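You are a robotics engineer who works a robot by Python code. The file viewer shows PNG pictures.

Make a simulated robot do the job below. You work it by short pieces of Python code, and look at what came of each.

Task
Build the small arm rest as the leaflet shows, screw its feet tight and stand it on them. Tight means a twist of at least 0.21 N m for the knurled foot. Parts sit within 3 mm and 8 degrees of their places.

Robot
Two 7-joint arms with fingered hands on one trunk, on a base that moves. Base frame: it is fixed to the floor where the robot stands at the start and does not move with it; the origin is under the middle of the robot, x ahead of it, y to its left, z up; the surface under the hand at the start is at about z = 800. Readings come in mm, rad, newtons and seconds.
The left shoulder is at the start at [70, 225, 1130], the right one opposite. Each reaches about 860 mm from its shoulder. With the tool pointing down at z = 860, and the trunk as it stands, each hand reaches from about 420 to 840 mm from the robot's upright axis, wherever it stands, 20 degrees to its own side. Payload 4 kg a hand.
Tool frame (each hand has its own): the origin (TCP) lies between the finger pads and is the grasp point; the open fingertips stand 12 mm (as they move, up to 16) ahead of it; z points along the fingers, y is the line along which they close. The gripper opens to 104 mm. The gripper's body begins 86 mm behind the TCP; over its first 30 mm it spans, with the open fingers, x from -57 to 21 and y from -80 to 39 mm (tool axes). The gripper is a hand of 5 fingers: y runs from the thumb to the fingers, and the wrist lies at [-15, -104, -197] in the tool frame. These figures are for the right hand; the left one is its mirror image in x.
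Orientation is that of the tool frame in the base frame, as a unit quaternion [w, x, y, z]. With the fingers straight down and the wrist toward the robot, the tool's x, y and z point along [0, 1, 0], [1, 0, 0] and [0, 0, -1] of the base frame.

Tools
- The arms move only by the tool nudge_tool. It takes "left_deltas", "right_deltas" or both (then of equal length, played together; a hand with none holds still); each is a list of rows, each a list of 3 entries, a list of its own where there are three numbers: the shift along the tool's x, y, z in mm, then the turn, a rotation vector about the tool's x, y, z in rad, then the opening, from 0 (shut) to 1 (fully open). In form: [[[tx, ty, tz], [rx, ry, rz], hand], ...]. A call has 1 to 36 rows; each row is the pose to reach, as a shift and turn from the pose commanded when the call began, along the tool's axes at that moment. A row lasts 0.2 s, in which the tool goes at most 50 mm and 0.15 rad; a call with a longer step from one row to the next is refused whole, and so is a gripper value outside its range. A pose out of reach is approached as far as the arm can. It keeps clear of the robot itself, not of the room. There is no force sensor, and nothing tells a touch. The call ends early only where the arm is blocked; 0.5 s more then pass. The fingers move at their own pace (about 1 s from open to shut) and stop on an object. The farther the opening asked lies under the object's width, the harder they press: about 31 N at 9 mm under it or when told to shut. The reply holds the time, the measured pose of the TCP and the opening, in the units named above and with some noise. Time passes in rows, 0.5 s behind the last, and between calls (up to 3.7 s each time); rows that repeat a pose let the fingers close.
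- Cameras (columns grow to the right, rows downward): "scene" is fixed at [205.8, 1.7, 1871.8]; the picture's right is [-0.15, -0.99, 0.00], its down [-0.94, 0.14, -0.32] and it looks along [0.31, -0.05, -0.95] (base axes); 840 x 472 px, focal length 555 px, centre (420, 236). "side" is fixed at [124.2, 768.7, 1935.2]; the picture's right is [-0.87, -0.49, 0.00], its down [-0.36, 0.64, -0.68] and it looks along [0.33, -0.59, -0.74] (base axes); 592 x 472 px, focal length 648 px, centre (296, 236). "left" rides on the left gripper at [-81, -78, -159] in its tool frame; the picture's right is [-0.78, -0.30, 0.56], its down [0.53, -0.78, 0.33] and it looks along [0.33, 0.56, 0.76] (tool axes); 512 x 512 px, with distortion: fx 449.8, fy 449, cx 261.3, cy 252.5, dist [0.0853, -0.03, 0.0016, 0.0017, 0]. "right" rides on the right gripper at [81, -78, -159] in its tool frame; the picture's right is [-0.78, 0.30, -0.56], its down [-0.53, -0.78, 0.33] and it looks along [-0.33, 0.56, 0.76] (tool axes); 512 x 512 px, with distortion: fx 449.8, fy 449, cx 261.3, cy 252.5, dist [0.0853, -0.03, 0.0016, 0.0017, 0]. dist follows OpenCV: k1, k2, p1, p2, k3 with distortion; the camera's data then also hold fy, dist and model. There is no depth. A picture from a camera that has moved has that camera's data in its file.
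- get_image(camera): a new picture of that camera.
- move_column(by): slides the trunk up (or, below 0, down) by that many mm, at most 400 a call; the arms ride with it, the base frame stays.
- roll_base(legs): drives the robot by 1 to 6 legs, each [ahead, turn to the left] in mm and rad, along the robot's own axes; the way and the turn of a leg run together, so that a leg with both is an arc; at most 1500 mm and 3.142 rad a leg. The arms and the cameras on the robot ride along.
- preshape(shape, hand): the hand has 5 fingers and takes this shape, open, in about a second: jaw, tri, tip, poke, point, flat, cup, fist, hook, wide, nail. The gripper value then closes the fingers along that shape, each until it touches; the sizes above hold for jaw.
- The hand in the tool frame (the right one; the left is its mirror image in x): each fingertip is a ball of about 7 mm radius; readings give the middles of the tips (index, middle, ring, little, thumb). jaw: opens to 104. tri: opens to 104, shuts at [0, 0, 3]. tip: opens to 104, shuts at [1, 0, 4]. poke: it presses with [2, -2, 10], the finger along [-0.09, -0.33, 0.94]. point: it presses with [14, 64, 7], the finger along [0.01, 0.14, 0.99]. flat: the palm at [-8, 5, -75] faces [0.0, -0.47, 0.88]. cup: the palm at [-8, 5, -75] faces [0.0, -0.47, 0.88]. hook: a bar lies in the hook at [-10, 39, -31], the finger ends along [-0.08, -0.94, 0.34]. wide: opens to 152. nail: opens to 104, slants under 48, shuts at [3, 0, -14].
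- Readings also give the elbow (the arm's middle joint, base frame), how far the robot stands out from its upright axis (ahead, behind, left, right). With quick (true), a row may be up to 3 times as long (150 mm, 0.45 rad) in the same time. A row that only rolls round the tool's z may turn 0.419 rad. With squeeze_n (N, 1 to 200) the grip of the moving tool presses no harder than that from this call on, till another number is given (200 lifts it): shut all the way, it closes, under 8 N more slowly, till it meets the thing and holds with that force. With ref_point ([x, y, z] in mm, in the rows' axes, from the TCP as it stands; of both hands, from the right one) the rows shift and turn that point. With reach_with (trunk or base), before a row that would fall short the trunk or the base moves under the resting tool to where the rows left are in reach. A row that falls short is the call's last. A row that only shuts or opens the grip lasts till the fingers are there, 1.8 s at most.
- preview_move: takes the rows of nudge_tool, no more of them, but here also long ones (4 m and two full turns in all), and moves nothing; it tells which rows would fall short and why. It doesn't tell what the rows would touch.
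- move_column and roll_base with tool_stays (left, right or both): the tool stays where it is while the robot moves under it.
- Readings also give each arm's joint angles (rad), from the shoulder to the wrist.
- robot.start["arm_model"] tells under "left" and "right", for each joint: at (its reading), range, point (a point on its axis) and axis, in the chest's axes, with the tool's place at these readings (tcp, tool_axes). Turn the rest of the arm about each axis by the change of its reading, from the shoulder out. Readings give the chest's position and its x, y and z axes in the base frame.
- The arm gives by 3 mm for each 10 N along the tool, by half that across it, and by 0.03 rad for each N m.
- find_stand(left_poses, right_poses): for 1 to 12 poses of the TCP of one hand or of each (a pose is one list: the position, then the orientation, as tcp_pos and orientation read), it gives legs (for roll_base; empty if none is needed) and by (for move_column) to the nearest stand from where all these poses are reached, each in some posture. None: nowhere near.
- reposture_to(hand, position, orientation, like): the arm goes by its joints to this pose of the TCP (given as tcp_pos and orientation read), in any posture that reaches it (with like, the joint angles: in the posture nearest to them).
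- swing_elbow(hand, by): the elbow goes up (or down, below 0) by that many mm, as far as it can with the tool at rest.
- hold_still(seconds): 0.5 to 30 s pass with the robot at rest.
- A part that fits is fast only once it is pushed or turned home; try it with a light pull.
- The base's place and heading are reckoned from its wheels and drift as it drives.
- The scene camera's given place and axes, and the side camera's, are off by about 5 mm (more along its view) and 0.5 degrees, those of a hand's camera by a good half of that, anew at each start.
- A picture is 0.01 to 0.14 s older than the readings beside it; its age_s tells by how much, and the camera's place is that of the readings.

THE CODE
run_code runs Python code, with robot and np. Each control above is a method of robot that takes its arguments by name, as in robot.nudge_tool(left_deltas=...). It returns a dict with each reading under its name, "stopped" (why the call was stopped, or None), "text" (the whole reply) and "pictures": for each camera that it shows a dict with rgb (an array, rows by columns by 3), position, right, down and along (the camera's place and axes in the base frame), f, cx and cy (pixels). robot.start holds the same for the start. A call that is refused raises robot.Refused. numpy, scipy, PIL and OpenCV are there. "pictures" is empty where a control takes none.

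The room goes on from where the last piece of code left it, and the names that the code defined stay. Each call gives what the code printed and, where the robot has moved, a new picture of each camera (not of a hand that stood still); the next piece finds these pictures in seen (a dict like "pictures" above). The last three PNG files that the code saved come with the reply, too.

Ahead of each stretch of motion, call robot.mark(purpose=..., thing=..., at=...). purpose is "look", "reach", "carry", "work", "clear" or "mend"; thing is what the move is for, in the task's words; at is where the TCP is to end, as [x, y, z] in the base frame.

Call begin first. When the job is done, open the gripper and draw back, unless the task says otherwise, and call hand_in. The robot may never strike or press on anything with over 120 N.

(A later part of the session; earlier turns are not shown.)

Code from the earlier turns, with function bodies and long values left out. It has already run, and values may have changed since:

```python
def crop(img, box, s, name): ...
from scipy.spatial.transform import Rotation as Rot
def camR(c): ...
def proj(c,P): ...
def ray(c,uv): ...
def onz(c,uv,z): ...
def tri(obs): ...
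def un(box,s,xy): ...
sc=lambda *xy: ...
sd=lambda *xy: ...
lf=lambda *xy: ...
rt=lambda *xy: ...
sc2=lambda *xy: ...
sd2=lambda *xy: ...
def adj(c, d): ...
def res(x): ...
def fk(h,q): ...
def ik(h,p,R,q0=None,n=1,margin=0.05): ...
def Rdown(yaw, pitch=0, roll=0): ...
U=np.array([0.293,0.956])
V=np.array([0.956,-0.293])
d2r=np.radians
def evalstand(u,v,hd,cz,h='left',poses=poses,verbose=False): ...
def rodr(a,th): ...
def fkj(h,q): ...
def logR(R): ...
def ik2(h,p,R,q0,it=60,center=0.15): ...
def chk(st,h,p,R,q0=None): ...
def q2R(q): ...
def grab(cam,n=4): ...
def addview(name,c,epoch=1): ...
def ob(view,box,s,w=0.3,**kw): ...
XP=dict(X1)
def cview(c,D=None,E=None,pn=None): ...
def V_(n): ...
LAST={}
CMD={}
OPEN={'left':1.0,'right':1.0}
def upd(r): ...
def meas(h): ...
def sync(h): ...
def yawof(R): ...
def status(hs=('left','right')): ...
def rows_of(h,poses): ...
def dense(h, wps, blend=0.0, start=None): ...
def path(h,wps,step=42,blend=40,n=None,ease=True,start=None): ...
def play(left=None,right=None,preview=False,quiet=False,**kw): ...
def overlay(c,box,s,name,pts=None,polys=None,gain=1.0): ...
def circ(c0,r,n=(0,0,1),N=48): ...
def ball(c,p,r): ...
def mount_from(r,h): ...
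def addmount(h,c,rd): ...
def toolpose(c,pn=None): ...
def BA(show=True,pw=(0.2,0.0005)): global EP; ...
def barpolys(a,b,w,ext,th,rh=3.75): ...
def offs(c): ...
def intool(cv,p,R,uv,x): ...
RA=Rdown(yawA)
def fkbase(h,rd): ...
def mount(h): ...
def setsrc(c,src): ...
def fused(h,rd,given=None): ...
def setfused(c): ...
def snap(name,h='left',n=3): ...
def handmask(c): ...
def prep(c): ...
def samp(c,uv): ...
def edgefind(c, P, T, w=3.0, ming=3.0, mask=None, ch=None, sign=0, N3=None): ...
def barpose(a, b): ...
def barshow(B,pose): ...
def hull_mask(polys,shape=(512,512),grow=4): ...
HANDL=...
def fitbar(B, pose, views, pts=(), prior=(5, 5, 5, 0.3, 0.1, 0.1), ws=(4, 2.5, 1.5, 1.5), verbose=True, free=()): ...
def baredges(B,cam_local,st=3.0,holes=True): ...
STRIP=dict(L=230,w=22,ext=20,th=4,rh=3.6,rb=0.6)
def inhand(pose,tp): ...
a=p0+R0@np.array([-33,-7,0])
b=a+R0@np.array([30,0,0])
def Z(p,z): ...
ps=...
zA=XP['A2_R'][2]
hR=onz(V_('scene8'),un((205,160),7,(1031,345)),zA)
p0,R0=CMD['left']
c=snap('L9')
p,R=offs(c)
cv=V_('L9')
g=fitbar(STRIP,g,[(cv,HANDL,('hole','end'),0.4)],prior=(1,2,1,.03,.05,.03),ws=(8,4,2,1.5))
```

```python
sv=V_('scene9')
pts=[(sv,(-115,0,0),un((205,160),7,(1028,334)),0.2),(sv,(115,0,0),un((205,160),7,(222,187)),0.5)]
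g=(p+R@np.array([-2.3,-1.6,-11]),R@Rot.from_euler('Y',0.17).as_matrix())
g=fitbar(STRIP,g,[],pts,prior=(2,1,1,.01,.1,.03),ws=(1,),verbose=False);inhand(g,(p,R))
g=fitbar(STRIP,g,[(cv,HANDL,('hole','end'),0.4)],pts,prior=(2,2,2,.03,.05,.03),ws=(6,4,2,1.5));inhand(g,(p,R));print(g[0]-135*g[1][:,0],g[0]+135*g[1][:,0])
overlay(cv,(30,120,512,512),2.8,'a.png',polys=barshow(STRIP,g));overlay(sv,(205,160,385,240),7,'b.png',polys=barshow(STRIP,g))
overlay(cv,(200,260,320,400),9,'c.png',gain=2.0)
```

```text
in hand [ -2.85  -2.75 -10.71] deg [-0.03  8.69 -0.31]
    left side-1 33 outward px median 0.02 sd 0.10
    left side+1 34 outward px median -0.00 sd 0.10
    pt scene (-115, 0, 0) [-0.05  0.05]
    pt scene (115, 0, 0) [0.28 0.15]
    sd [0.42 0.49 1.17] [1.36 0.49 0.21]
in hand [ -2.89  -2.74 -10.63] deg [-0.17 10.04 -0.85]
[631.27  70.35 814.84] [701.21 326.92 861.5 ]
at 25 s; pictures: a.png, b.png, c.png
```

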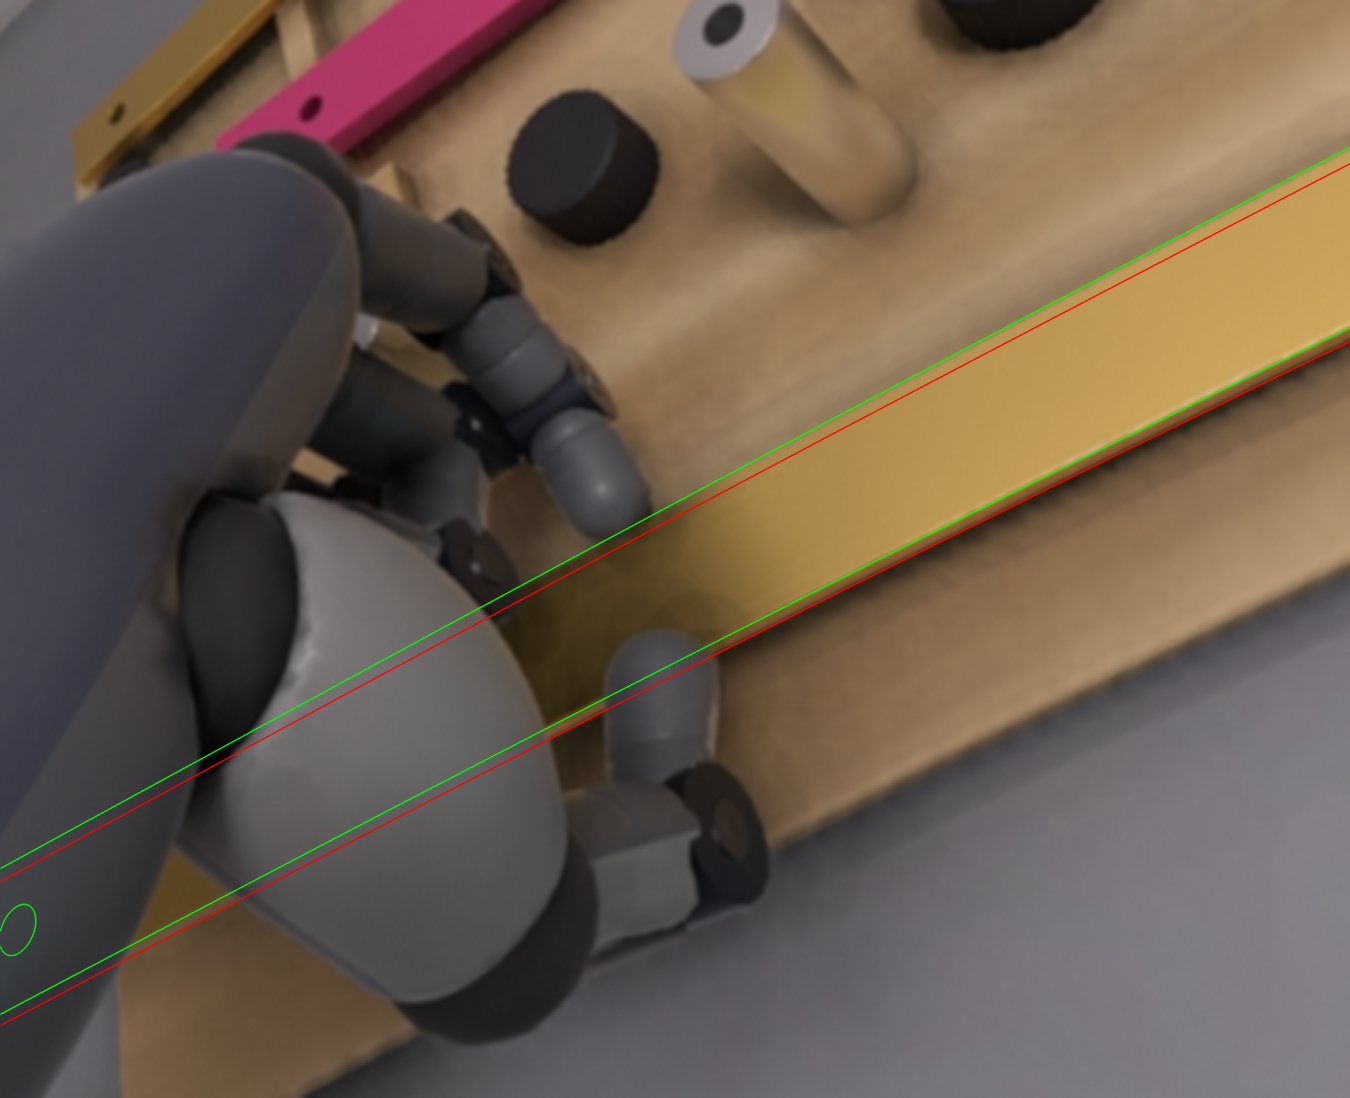

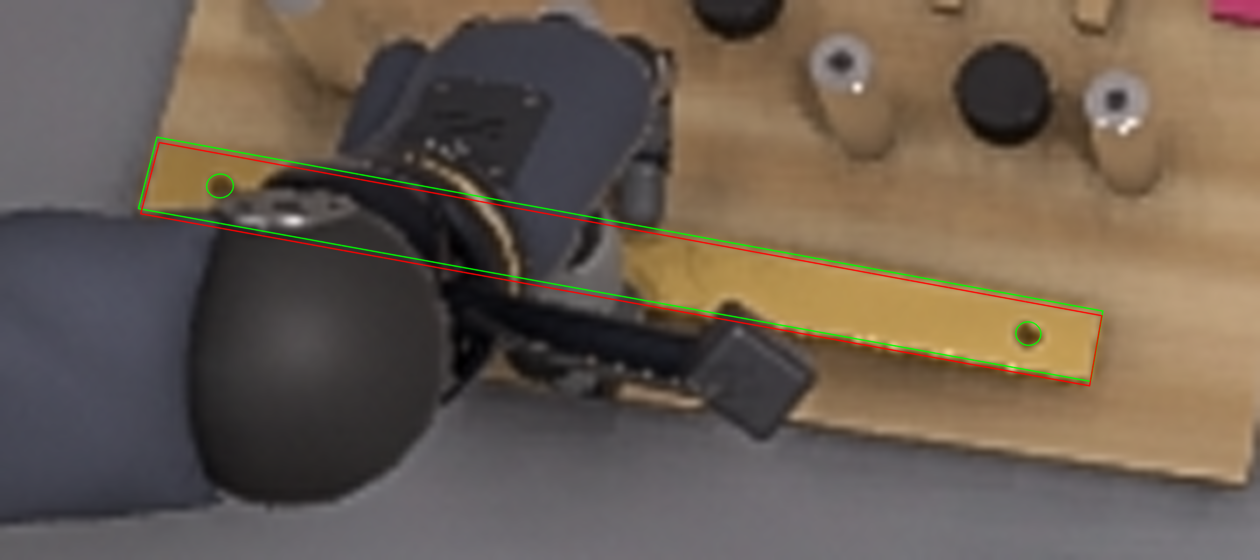

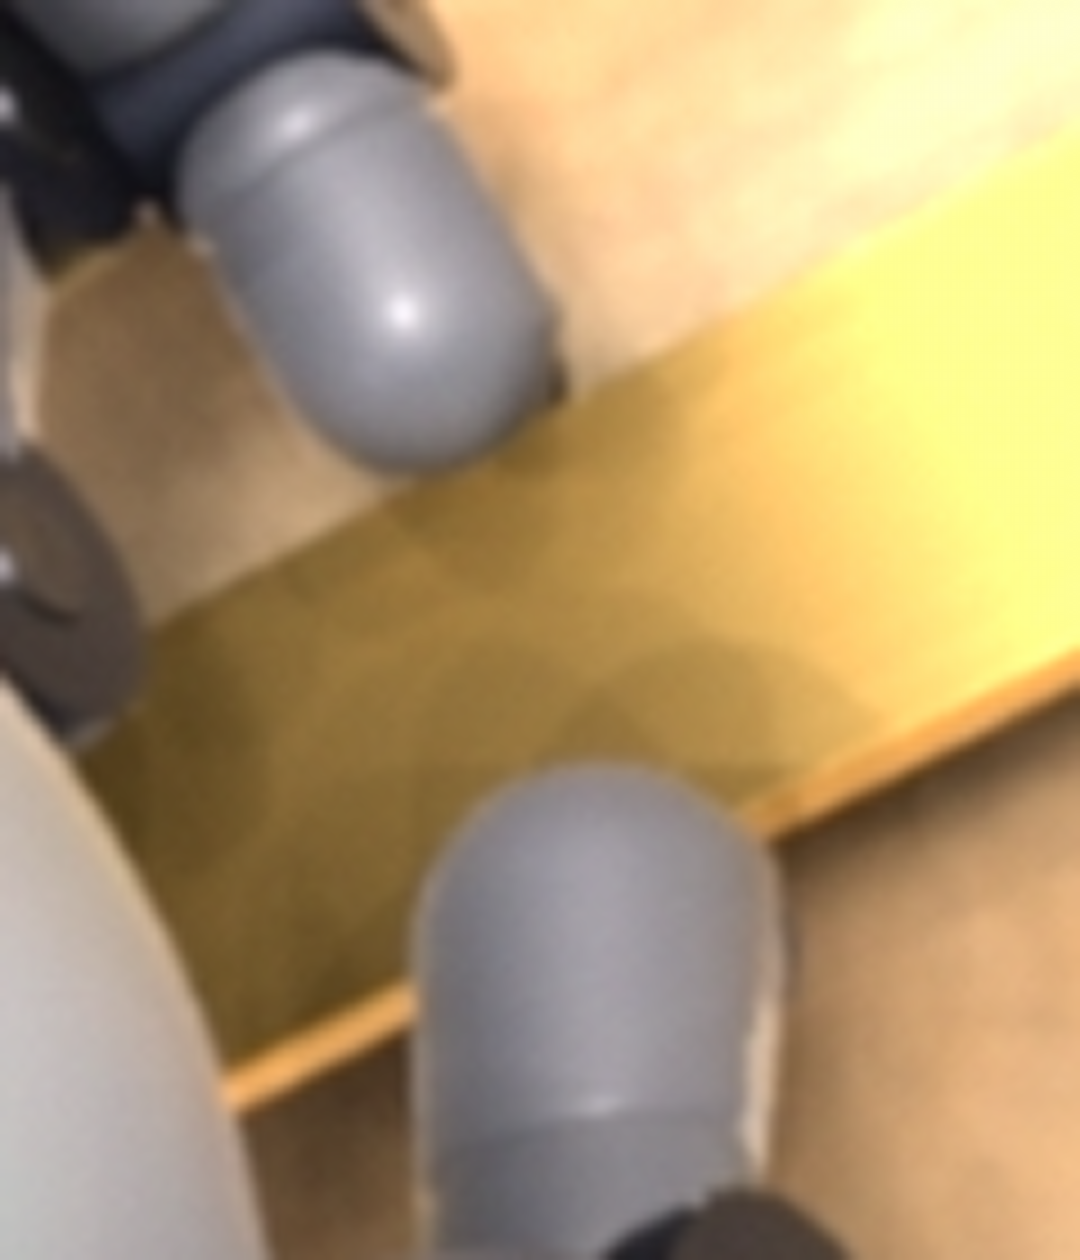

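```python
p0,R0=CMD['left'];pin=np.array([-3,-2,-10.])
def about(p0,R0,pin,shift,Rn): return p0+R0@pin+shift-Rn@pin
ps=[]
for t,dz in((.3,7),(.65,15),(1,24),(1,32)):
    Rn=R0@Rot.from_euler('Y',-d2r(10)*t).as_matrix();ps.append((about(p0,R0,pin,np.array([0,0,dz]),Rn),Rn,0.0))
r=play(left=ps);print(LAST['left_fingertips'])
c=snap('L10');p,R=offs(c);cv=V_('L10');addview('scene10',grab('scene',2),0);sv=V_('scene10')
g=(p+R@np.array([-2.9,-2.7,-10.6]),R@Rot.from_rotvec(d2r([-.17,10.04,-.85])).as_matrix())
overlay(cv,(30,120,512,512),2.8,'a.png',polys=barshow(STRIP,g));overlay(sv,(195,150,385,240),7,'b.png',polys=barshow(STRIP,g))
```

```text
t 25.8 stopped None chest [79.3, 142.6, 1131.3]
left [669.4 199.  859.1] yaw -15.48 zaxis [-0.043 -0.17  -0.984] err [ 0.09 -0.56  0.47] [-0.0031 -0.0033  0.0045] w 11.3 elbow [482.1, 507.6, 1230.0] q [0.246, 1.918, -0.791, 2.253, 0.674, -0.597, 1.658]
[[-4.2, 7.3, -16.2], [9.4, -2.5, -57.7], [24.9, -5.2, -65.6], [37.2, -6.4, -70.8], [-2.5, -12.8, -17.0]]
campose [669.52 199.38 859.22] yaw -15.59 minus cmd [ 0.2  -0.18  0.59] [-0.0035 -0.0031  0.0026]
at 26 s; pictures: scene, left, side, a.png, b.png
```

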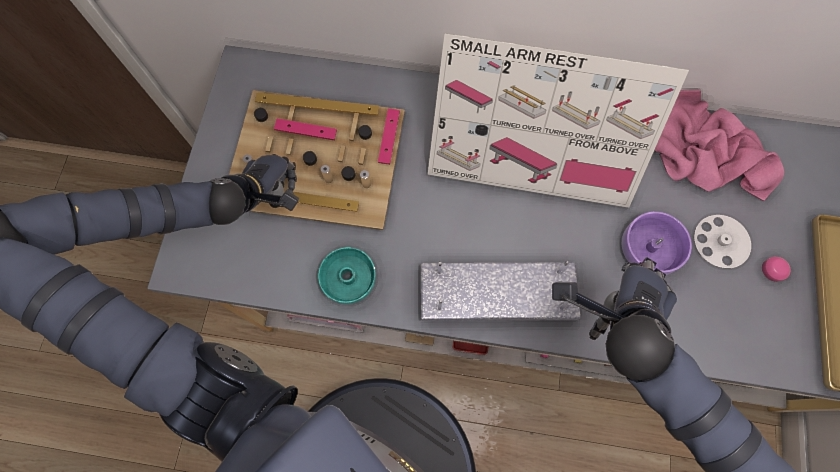

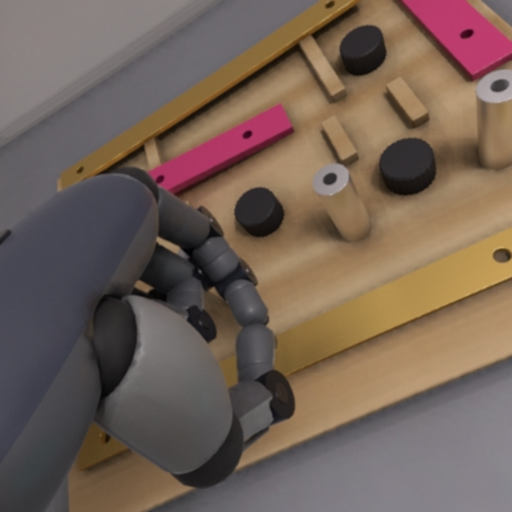

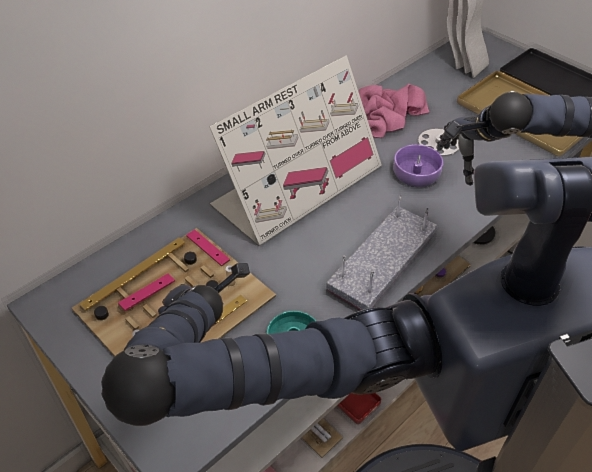

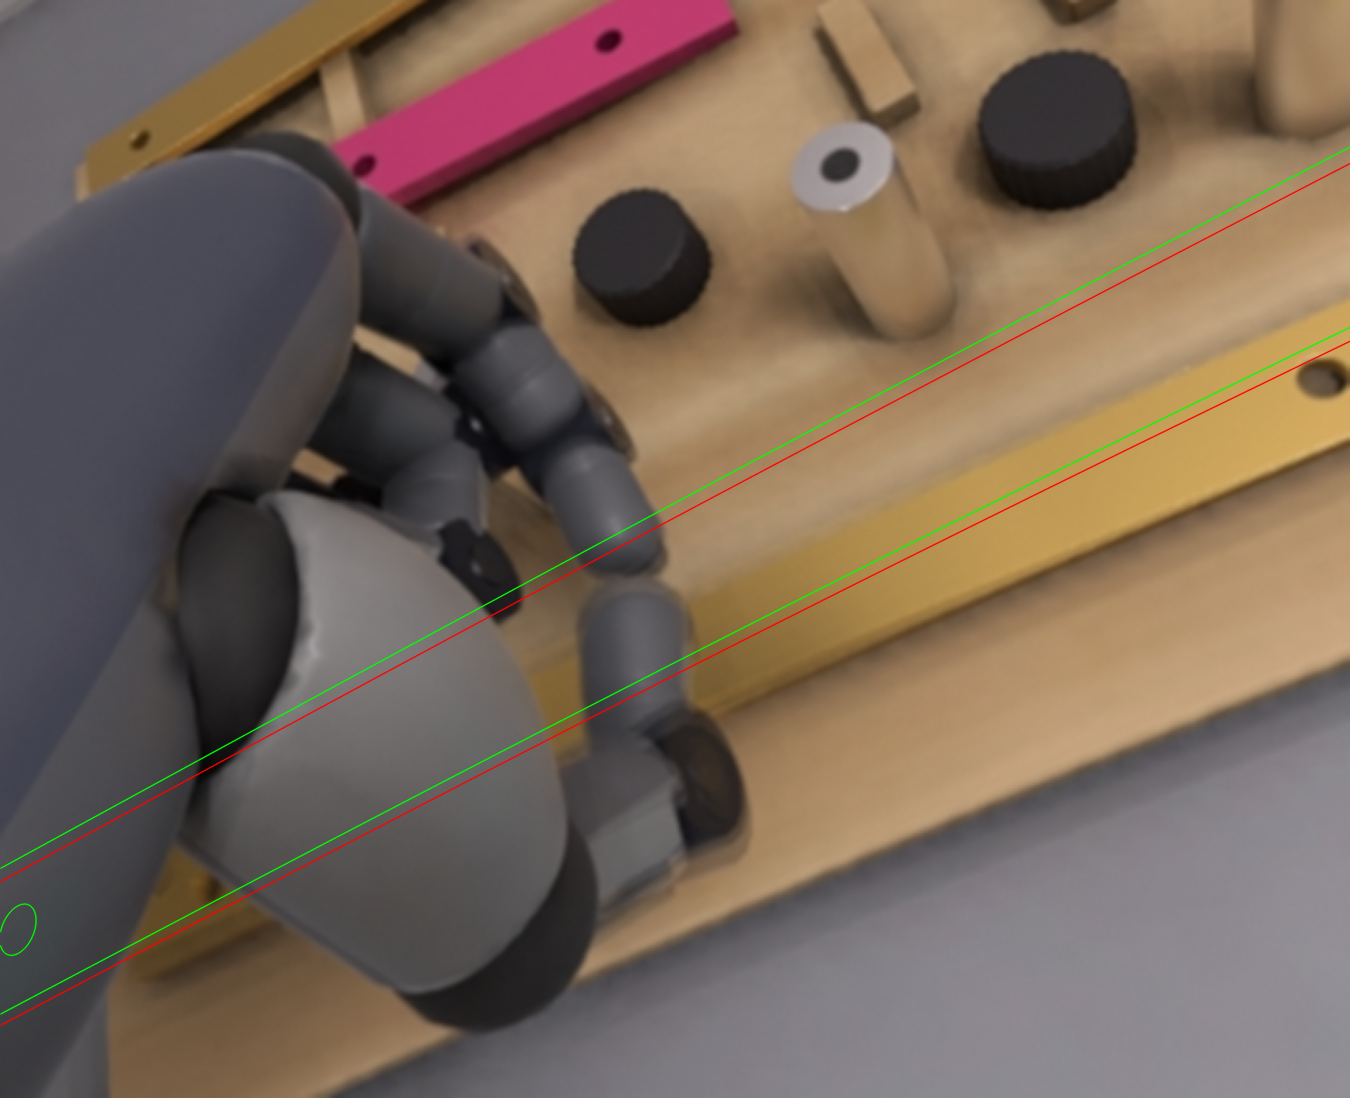

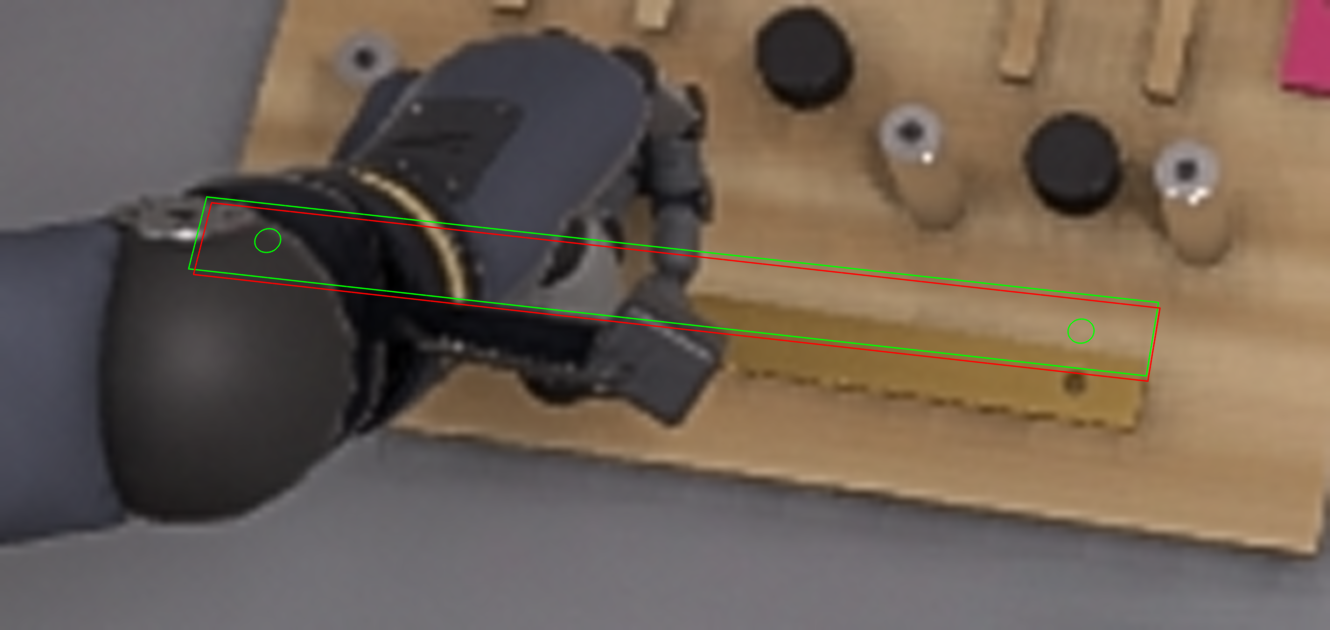

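```python
c=snap('L10b',n=2);cv=V_('L10b')
hR=onz(cv,(502,255),zA);hL=onz(cv,(104,438),zA);print(hR,hL,np.linalg.norm(hR-hL))
g=fitbar(STRIP,barpose(hR,hL),[(cv,HANDL,('hole+','end+'),0.4)],prior=(5,5,.01,1e-4,1e-4,.1),ws=(5,3,2,1.5));poseA=g
print(g[0],yawof(g[1]),'uv',g[0][:2]@U,g[0][:2]@V)
for k in('S1','S2','S3','T_NL','T_NR'):print(k,g[1].T@(XP[k]-g[0]))
overlay(cv,(0,0,512,512),2.8,'a.png',polys=barshow(STRIP,g),pts=XP)
# tray edge, top and bottom, in the near views
for n,uvs in (('L10b',[(300,445),(400,402),(500,361)]),('L8',[(330,397),(420,345),(500,303)])):
    print(n,[ (onz(V_(n),uv,808.8)[:2]@V).round(1) for uv in uvs])
overlay(V_('L0') if 0 else V_('left0'),(265,195,345,235),14,'b.png',gain=1.3)
```

```text
[646.91  96.22 812.77] [713.53 316.98 812.77] 230.59478420083295
    left side-1 12 outward px median -0.30 sd 0.13
    left side+1 42 outward px median -0.21 sd 0.34
    left hole-1 15 outward px median -0.15 sd 0.19
    sd [0.09 0.06 0.01] [0.01 0.01 0.04]
[680.51 206.29 812.77] -17.132532895910874 uv 396.5969384981373 590.121749239703
S1 [ 97.36  48.57 -45.48]
S2 [ 17.3   49.88 -45.46]
S3 [-62.67  50.98 -45.43]
T_NL [144.43 -44.19   5.  ]
T_NR [-193.65  -38.72    5.  ]
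L10b [np.float64(546.9), np.float64(548.1), np.float64(549.0)]
L8 [np.float64(546.0), np.float64(548.4), np.float64(549.3)]
at 26 s; pictures: a.png, b.png
```

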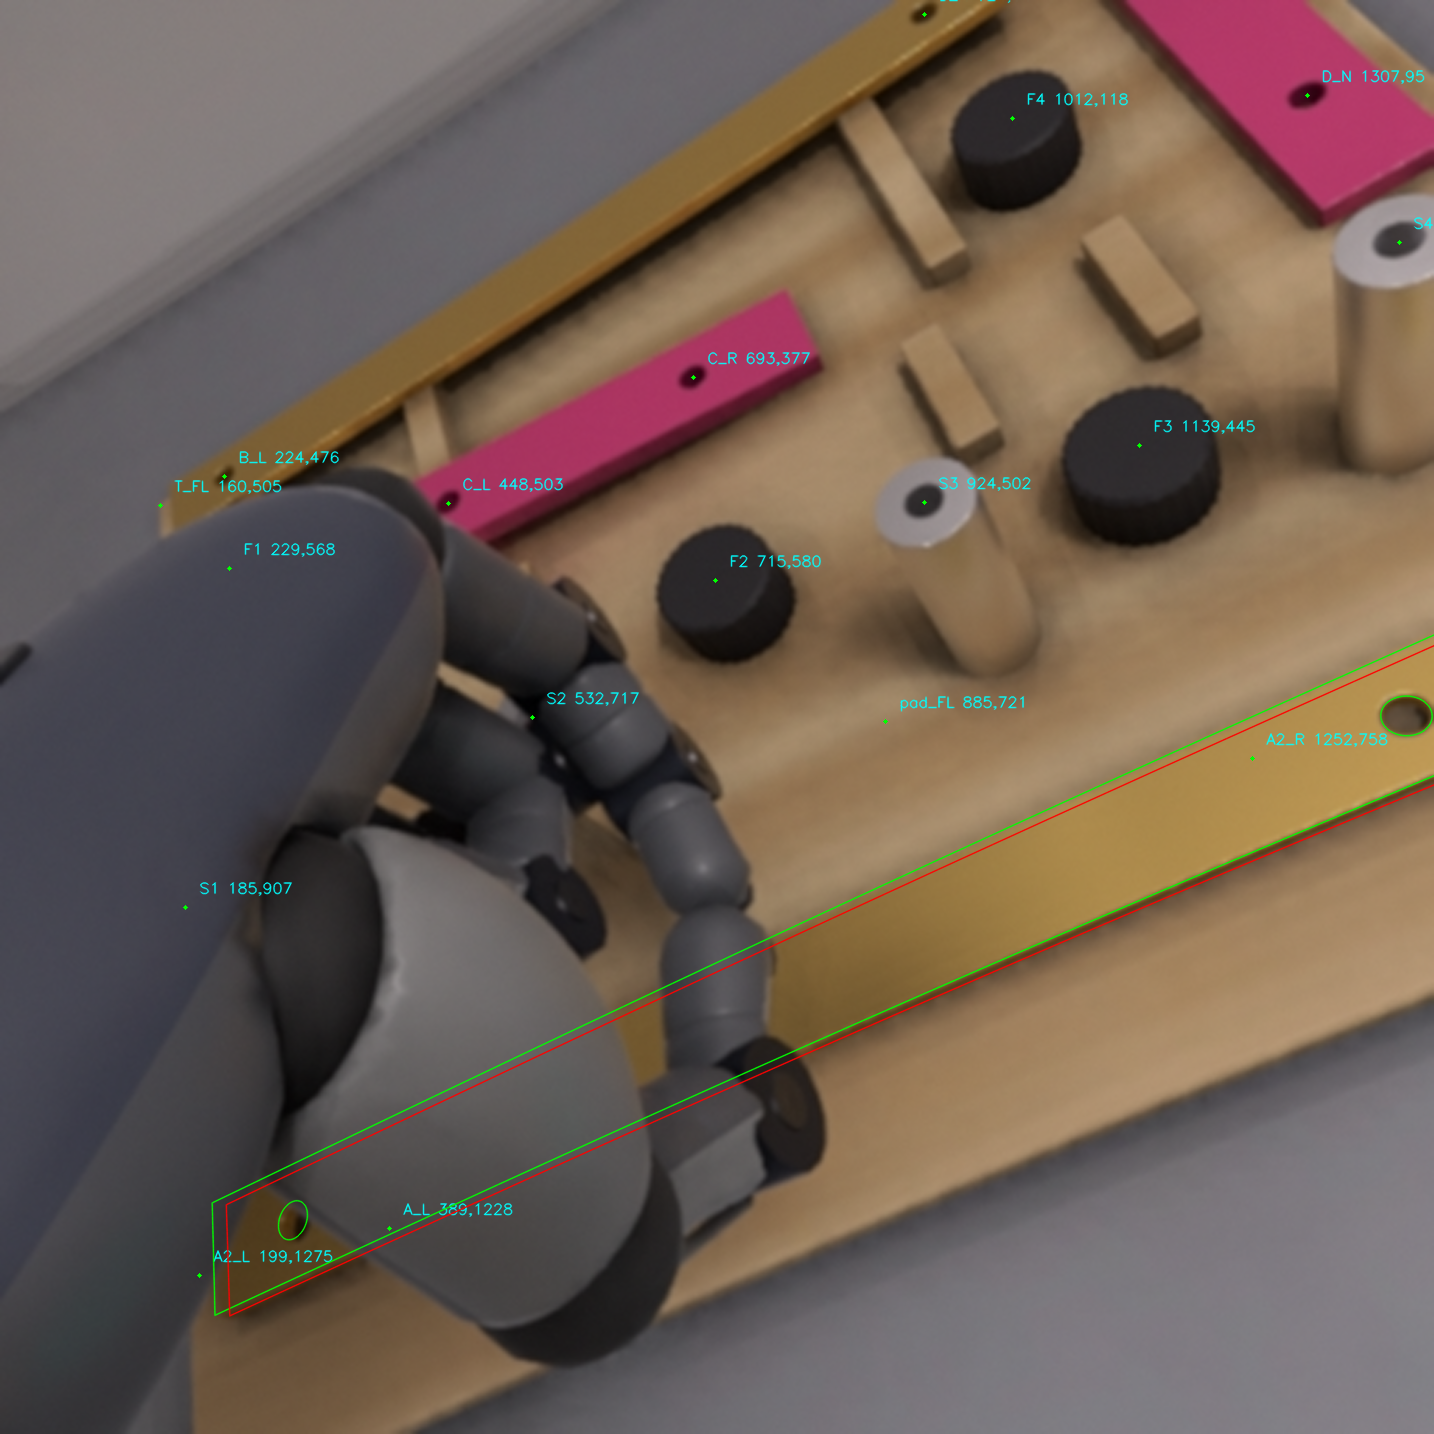

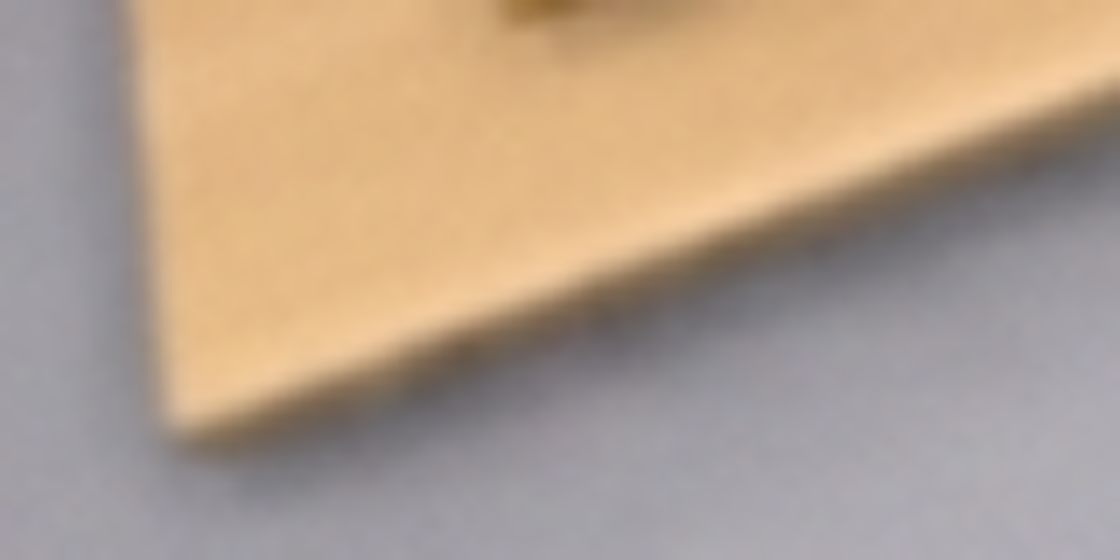

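```python
RA=Rdown(d2r(yawof(poseA[1])+0.4));gA=poseA[0]+RA@np.array([-5.5,-2.3,0])
robot.mark(purpose="mend",thing="long strip",at=[604,217,803])
p0,R0=CMD['left']
ps=path('left',[(Z(gA,840),RA,0.365),(Z(gA,800.8),RA,0.365)],step=24,blend=8)
r=play(left=ps)
c=snap('L11',n=2);p,R=offs(c);cv=V_('L11')
g=fitbar(STRIP,poseA,[(cv,HANDL,('hole','end'),0.4)],prior=(.1,5,.01,1e-4,1e-4,.1),ws=(5,3,2,1.5));inhand(g,(p,R))
overlay(cv,(30,120,512,512),2.4,'a.png',polys=barshow(STRIP,g))
p0,R0=CMD['left'];end=np.r_[380*U+513*V,0];drag=[]
for t in (0.12,0.3,0.48,0.64,0.79,0.92,1.0):
    th=d2r(35)*max(0,(t-0.25)/0.75);Rn=Rot.from_euler('z',th).as_matrix()@R0
    drag.append((Z(p0+(end-p0)*t,802.8),Rn,0.0))
play(left=drag,preview=True);
```

```text
t 27.7 stopped None chest [79.2, 142.7, 1131.3]
left [676.7 200.9 801.1] yaw -16.83 zaxis [ 0.001 -0.002 -1.   ] err [-0.02 -0.78  0.3 ] [-0.0016 -0.0012 -0.0018] w 37.6 elbow [509.5, 503.3, 1157.3] q [0.117, 1.682, -0.681, 2.19, 0.548, -0.867, 1.531]
campose [676.96 201.35 801.55] yaw -16.82 minus cmd [ 0.24 -0.33  0.75] [-0.0019 -0.0016 -0.0016]
    left side-1 37 outward px median -0.04 sd 0.15
    left side+1 34 outward px median -0.04 sd 0.20
    sd [0.1  0.04 0.01] [0.01 0.01 0.03]
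in hand [  5.74   1.45 -11.22] deg [0.12 0.08 0.09]
7 rows: every row is in reach
left fingertips at the last pose, as now bent (base frame): [[627.0, 218.0, 817.0], [596.0, 218.0, 850.0], [588.0, 234.0, 859.0], [582.0, 243.0, 865.0], [577.0, 202.0, 818.0]]
at 28 s; pictures: scene, left, side, a.png
```

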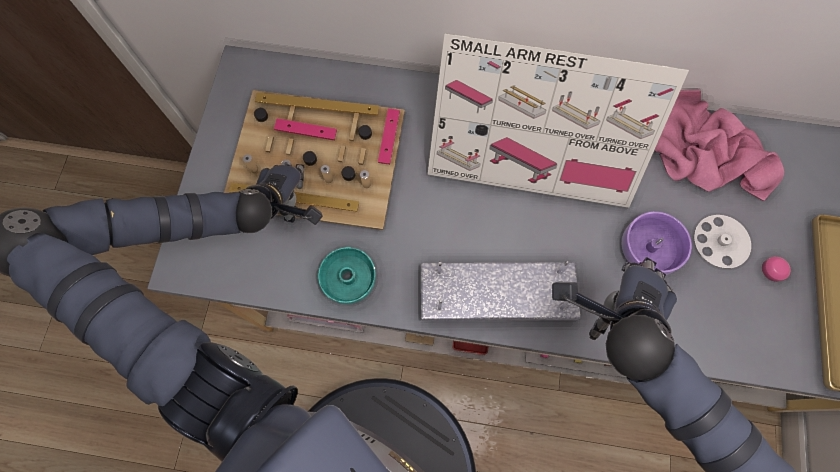

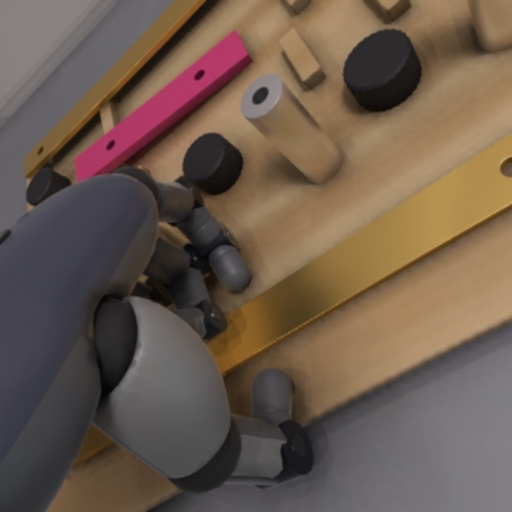

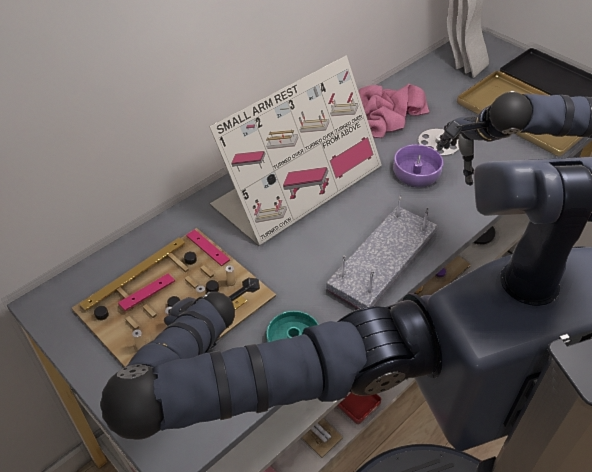

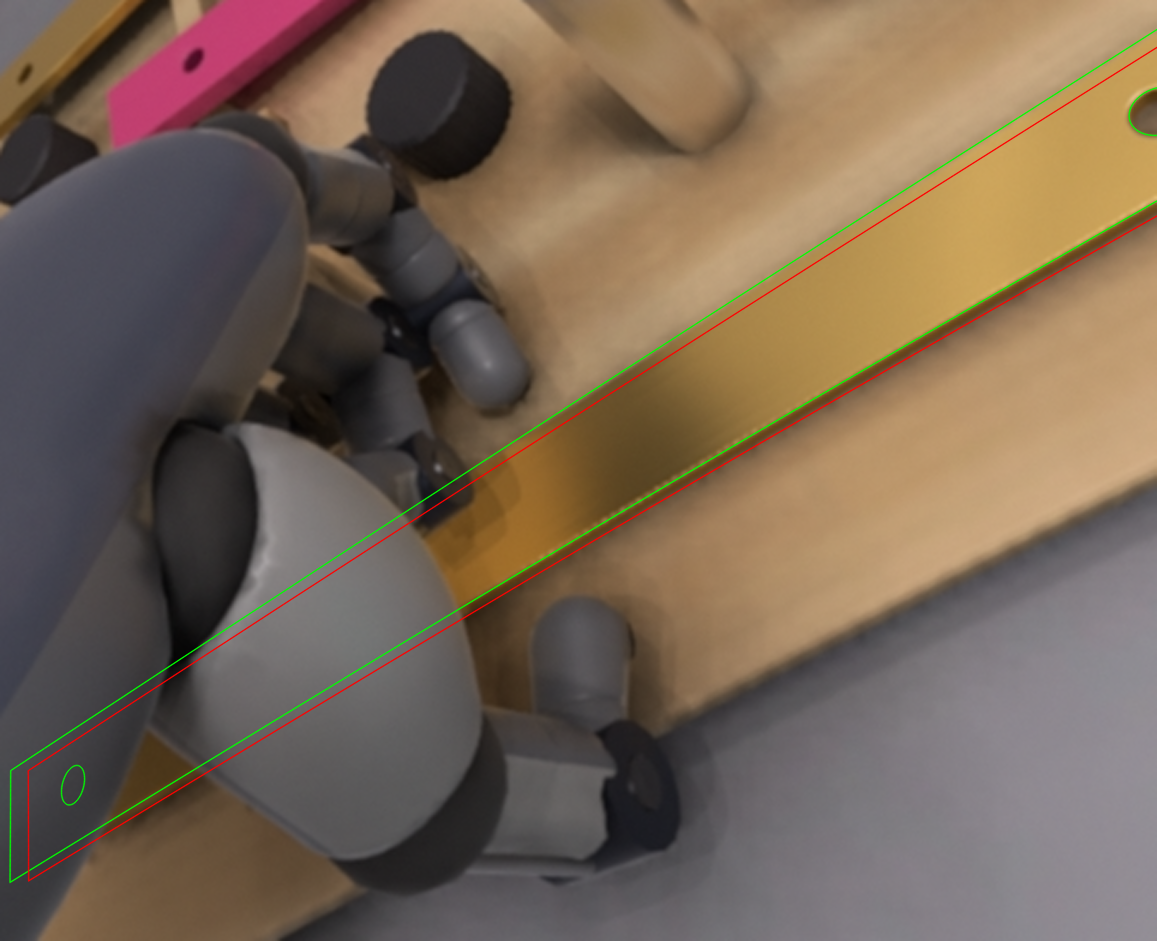

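```python
p0,R0=CMD['left'];end=np.r_[380*U+517*V,0];drag=[]
for t in (0.12,0.3,0.48,0.64,0.79,0.92,1.0):
    th=d2r(35)*max(0,(t-0.25)/0.75);Rn=Rot.from_euler('z',th).as_matrix()@R0
    drag.append((Z(p0+(end-p0)*t,802.8),Rn,0.0))
r=play(left=[(p0,R0,0.0)]+drag+[(Z(end,801.5),Rn,0.0),(Z(end,801.5),Rn,0.36),(Z(end,812),Rn,0.4),(Z(end,832),Rn,0.4)],squeeze_n=7)
c=snap('L12',n=2);p,R=offs(c);cv=V_('L12');addview('scene12',grab('scene',2),0);sv=V_('scene12')
overlay(cv,(0,0,512,512),2.4,'a.png');overlay(sv,(205,150,385,290),7,'b.png')
```

```text
t 31.0 stopped None chest [79.2, 142.7, 1131.2]
left [605.6 209.9 831.6] yaw 18.23 zaxis [ 0.    -0.003 -1.   ] err [ 0.01 -1.9  -0.4 ] [-0.0028 -0.0004 -0.0006] w 41.2 elbow [515.8, 495.5, 1098.5] q [0.202, 1.501, -0.625, 2.457, 0.609, -1.646, 2.037]
campose [605.71 211.16 831.93] yaw 18.17 minus cmd [ 0.12 -0.64 -0.07] [-0.0041 -0.0016 -0.0018]
at 31 s; pictures: scene, left, side, a.png, b.png
```

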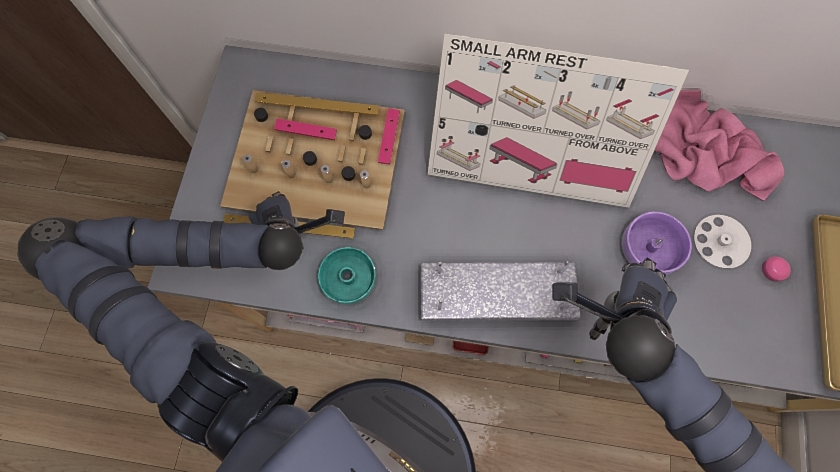

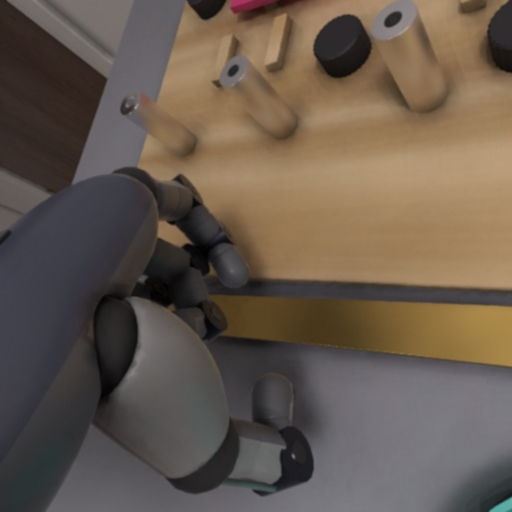

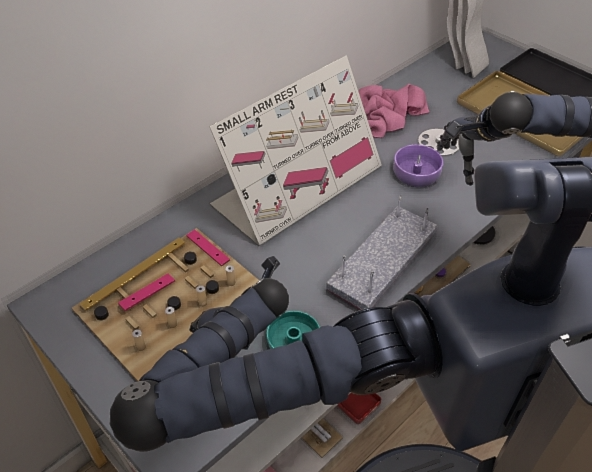

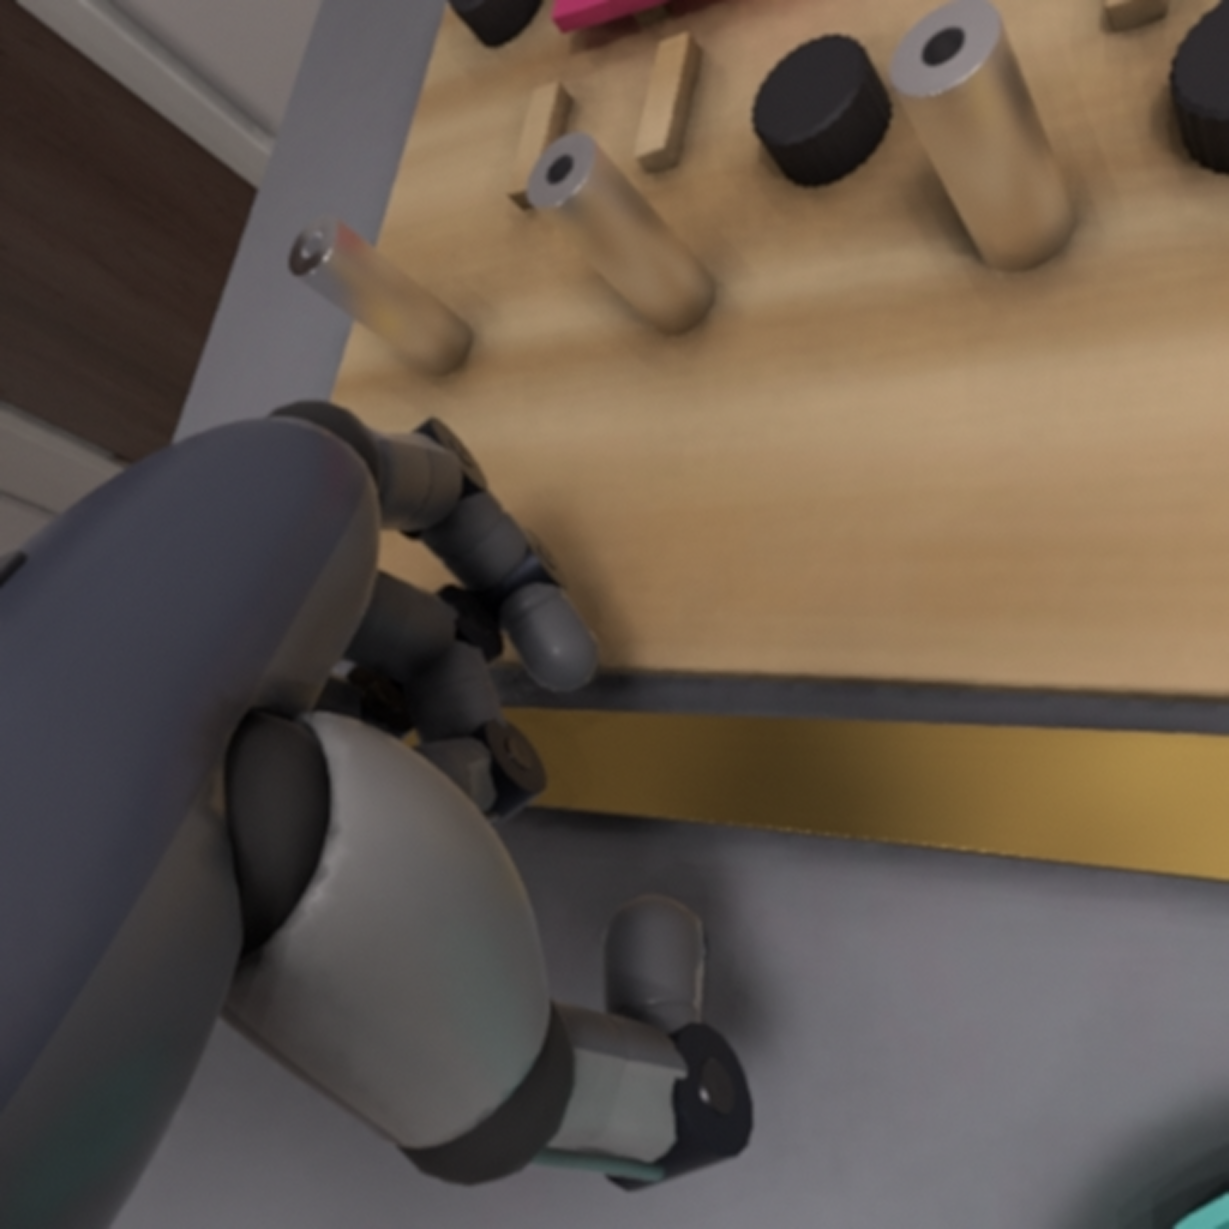

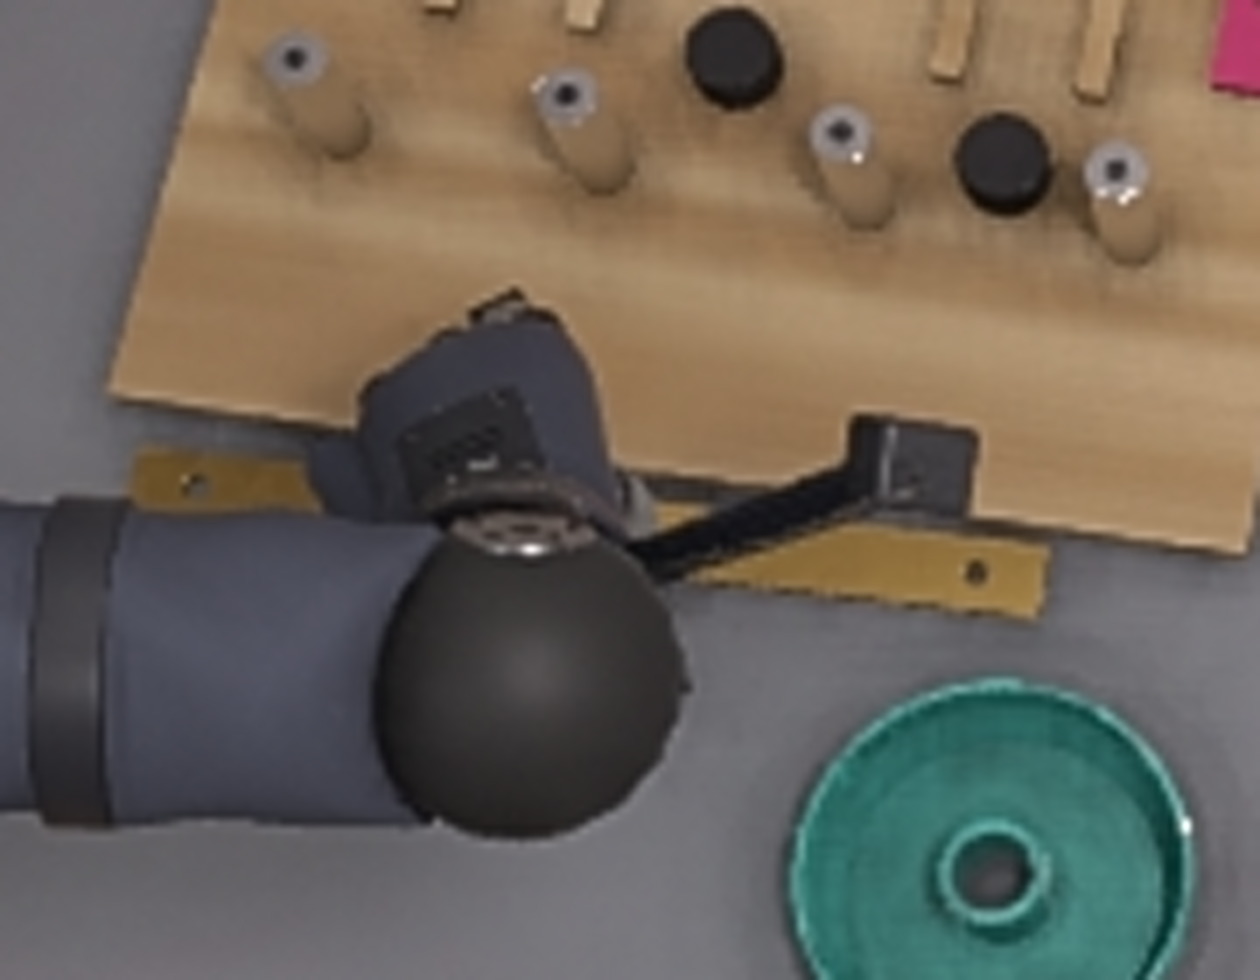

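```python
uR=un((205,150),7,(976,572));uL=un((205,150),7,(195,485))
g=barpose(onz(sv,uR,808.5),onz(sv,uL,808.5))
g=fitbar(STRIP,g,[(cv,HANDL,('hole','end'),0.4)],[(sv,(-115,0,0),uR,0.2),(sv,(115,0,0),uL,0.3)],prior=(5,5,5,1e-4,1e-4,.1),ws=(5,3,2,1.5));poseA=g
print(g[0],yawof(g[1]),'uv',g[0][:2]@U,g[0][:2]@V)
for k in('T_NL','T_NR'):print(k,g[1].T@(XP[k]-g[0]))
print([g[1].T@(onz(cv,uv,808.8)-g[0]) for uv in ((300,280.2),(500,288))])
robot.mark(purpose="reach",thing="long strip",at=[float(g[0][0]),float(g[0][1]),815])
r=upd(robot.preshape(shape='tri',hand='left'));OPEN['left']=1.0;print(LAST['left_fingertips'],LAST['left_grip_width'])
```

```text
left side-1 33 outward px median -0.02 sd 0.19
    left side+1 37 outward px median -0.00 sd 0.12
    pt scene (-115, 0, 0) [0.05 0.19]
    pt scene (115, 0, 0) [-0.49 -0.14]
    sd [0.46 0.1  0.43] [0.01 0.01 0.04]
[622.77 222.42 799.98] -14.400134519676259 uv 395.1064394105489 530.2011701603776
T_NL [145.1   22.68  -7.79]
T_NR [-192.86   12.03   -7.79]
[array([-13.05,  17.68,  -8.82]), array([-98.42,  15.43,  -8.82])]
[[-6.0, 55.5, 4.3], [8.2, 49.6, 4.4], [25.2, -7.3, -54.8], [36.0, -7.8, -62.0], [-0.8, -57.9, 1.7]] 91.0
at 32 s; pictures: scene, left, side
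```

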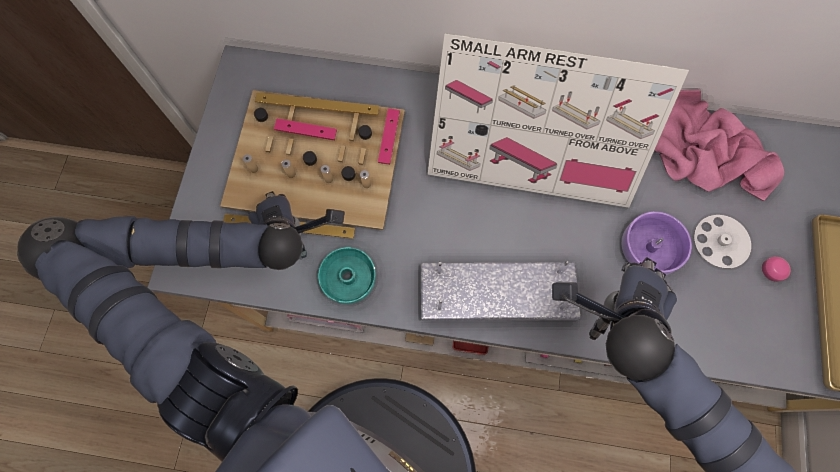

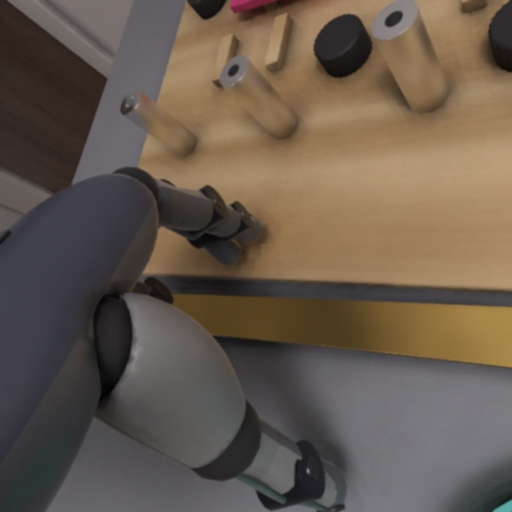

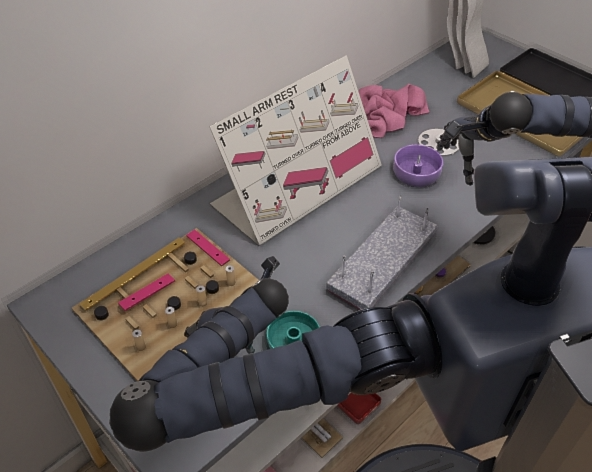

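```python
RA=Rdown(d2r(-14.2));cA=poseA[0].copy()
tg=cA+RA@np.array([-1,-23,0])
r=play(left=path('left',[(Z(tg,822),RA,0.38)],step=42));print(LAST['left_fingertips'])
c=snap('L13',n=3);p,R=offs(c);cv=V_('L13')
HANDT=hull_mask([[(0,225),(60,185),(125,165),(215,190),(275,270),(275,310),(235,335),(262,342),(305,360),(315,470),(290,480),(215,495),(170,482),(135,458),(92,424),(45,512),(0,512)]])
g=fitbar(STRIP,poseA,[(cv,HANDT,('hole','end'),0.4),(V_('L12'),HANDL,('hole','end'),0.4)],[(sv,(-115,0,0),uR,0.2),(sv,(115,0,0),uL,0.3)],prior=(5,5,5,1e-4,1e-4,.1),ws=(5,3,2,1.5));print(g[0],yawof(g[1]));inhand(g,(p,R))
overlay(cv,(0,0,512,512),2.4,'a.png',polys=barshow(STRIP,g)+[ball(cv,p+R@t,7) for t in c['tips'][[0,1,4]]],gain=1.3)
```

```text
t 35.6 stopped None chest [79.6, 141.6, 1126.8]
left [601.1 227.4 822.9] yaw -14.38 zaxis [ 0.002  0.001 -1.   ] err [0.87 0.31 0.9 ] [ 0.0012 -0.0016 -0.0032] w 40.4 elbow [492.2, 497.1, 1228.5] q [0.08, 1.923, -0.817, 2.478, 0.339, -0.902, 1.922]
[[-8.8, 27.4, 4.7], [9.1, 26.2, 4.2], [25.2, -7.3, -54.8], [36.0, -7.8, -62.0], [-0.3, -28.6, 2.4]]
campose [600.45 226.96 821.8 ] yaw -14.41 minus cmd [ 0.22 -0.14 -0.2 ] [ 0.0001 -0.0004 -0.0036]
    left side-1 41 outward px median 0.15 sd 0.14
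    left side+1 37 outward px median 0.15 sd 0.06
    left side-1 32 outward px median -0.57 sd 0.33
    left side+1 36 outward px median -0.18 sd 0.08
    pt scene (-115, 0, 0) [0.05 0.3 ]
    pt scene (115, 0, 0) [-0.23  0.15]
    sd [0.43 0.07 0.15] [0.01 0.01 0.04]
[622.1  222.08 802.95] -14.477894854608865
in hand [ 0.66 22.17 18.86] deg [ 0.02 -0.01  0.07]
at 36 s; pictures: scene, left, side, a.png
```

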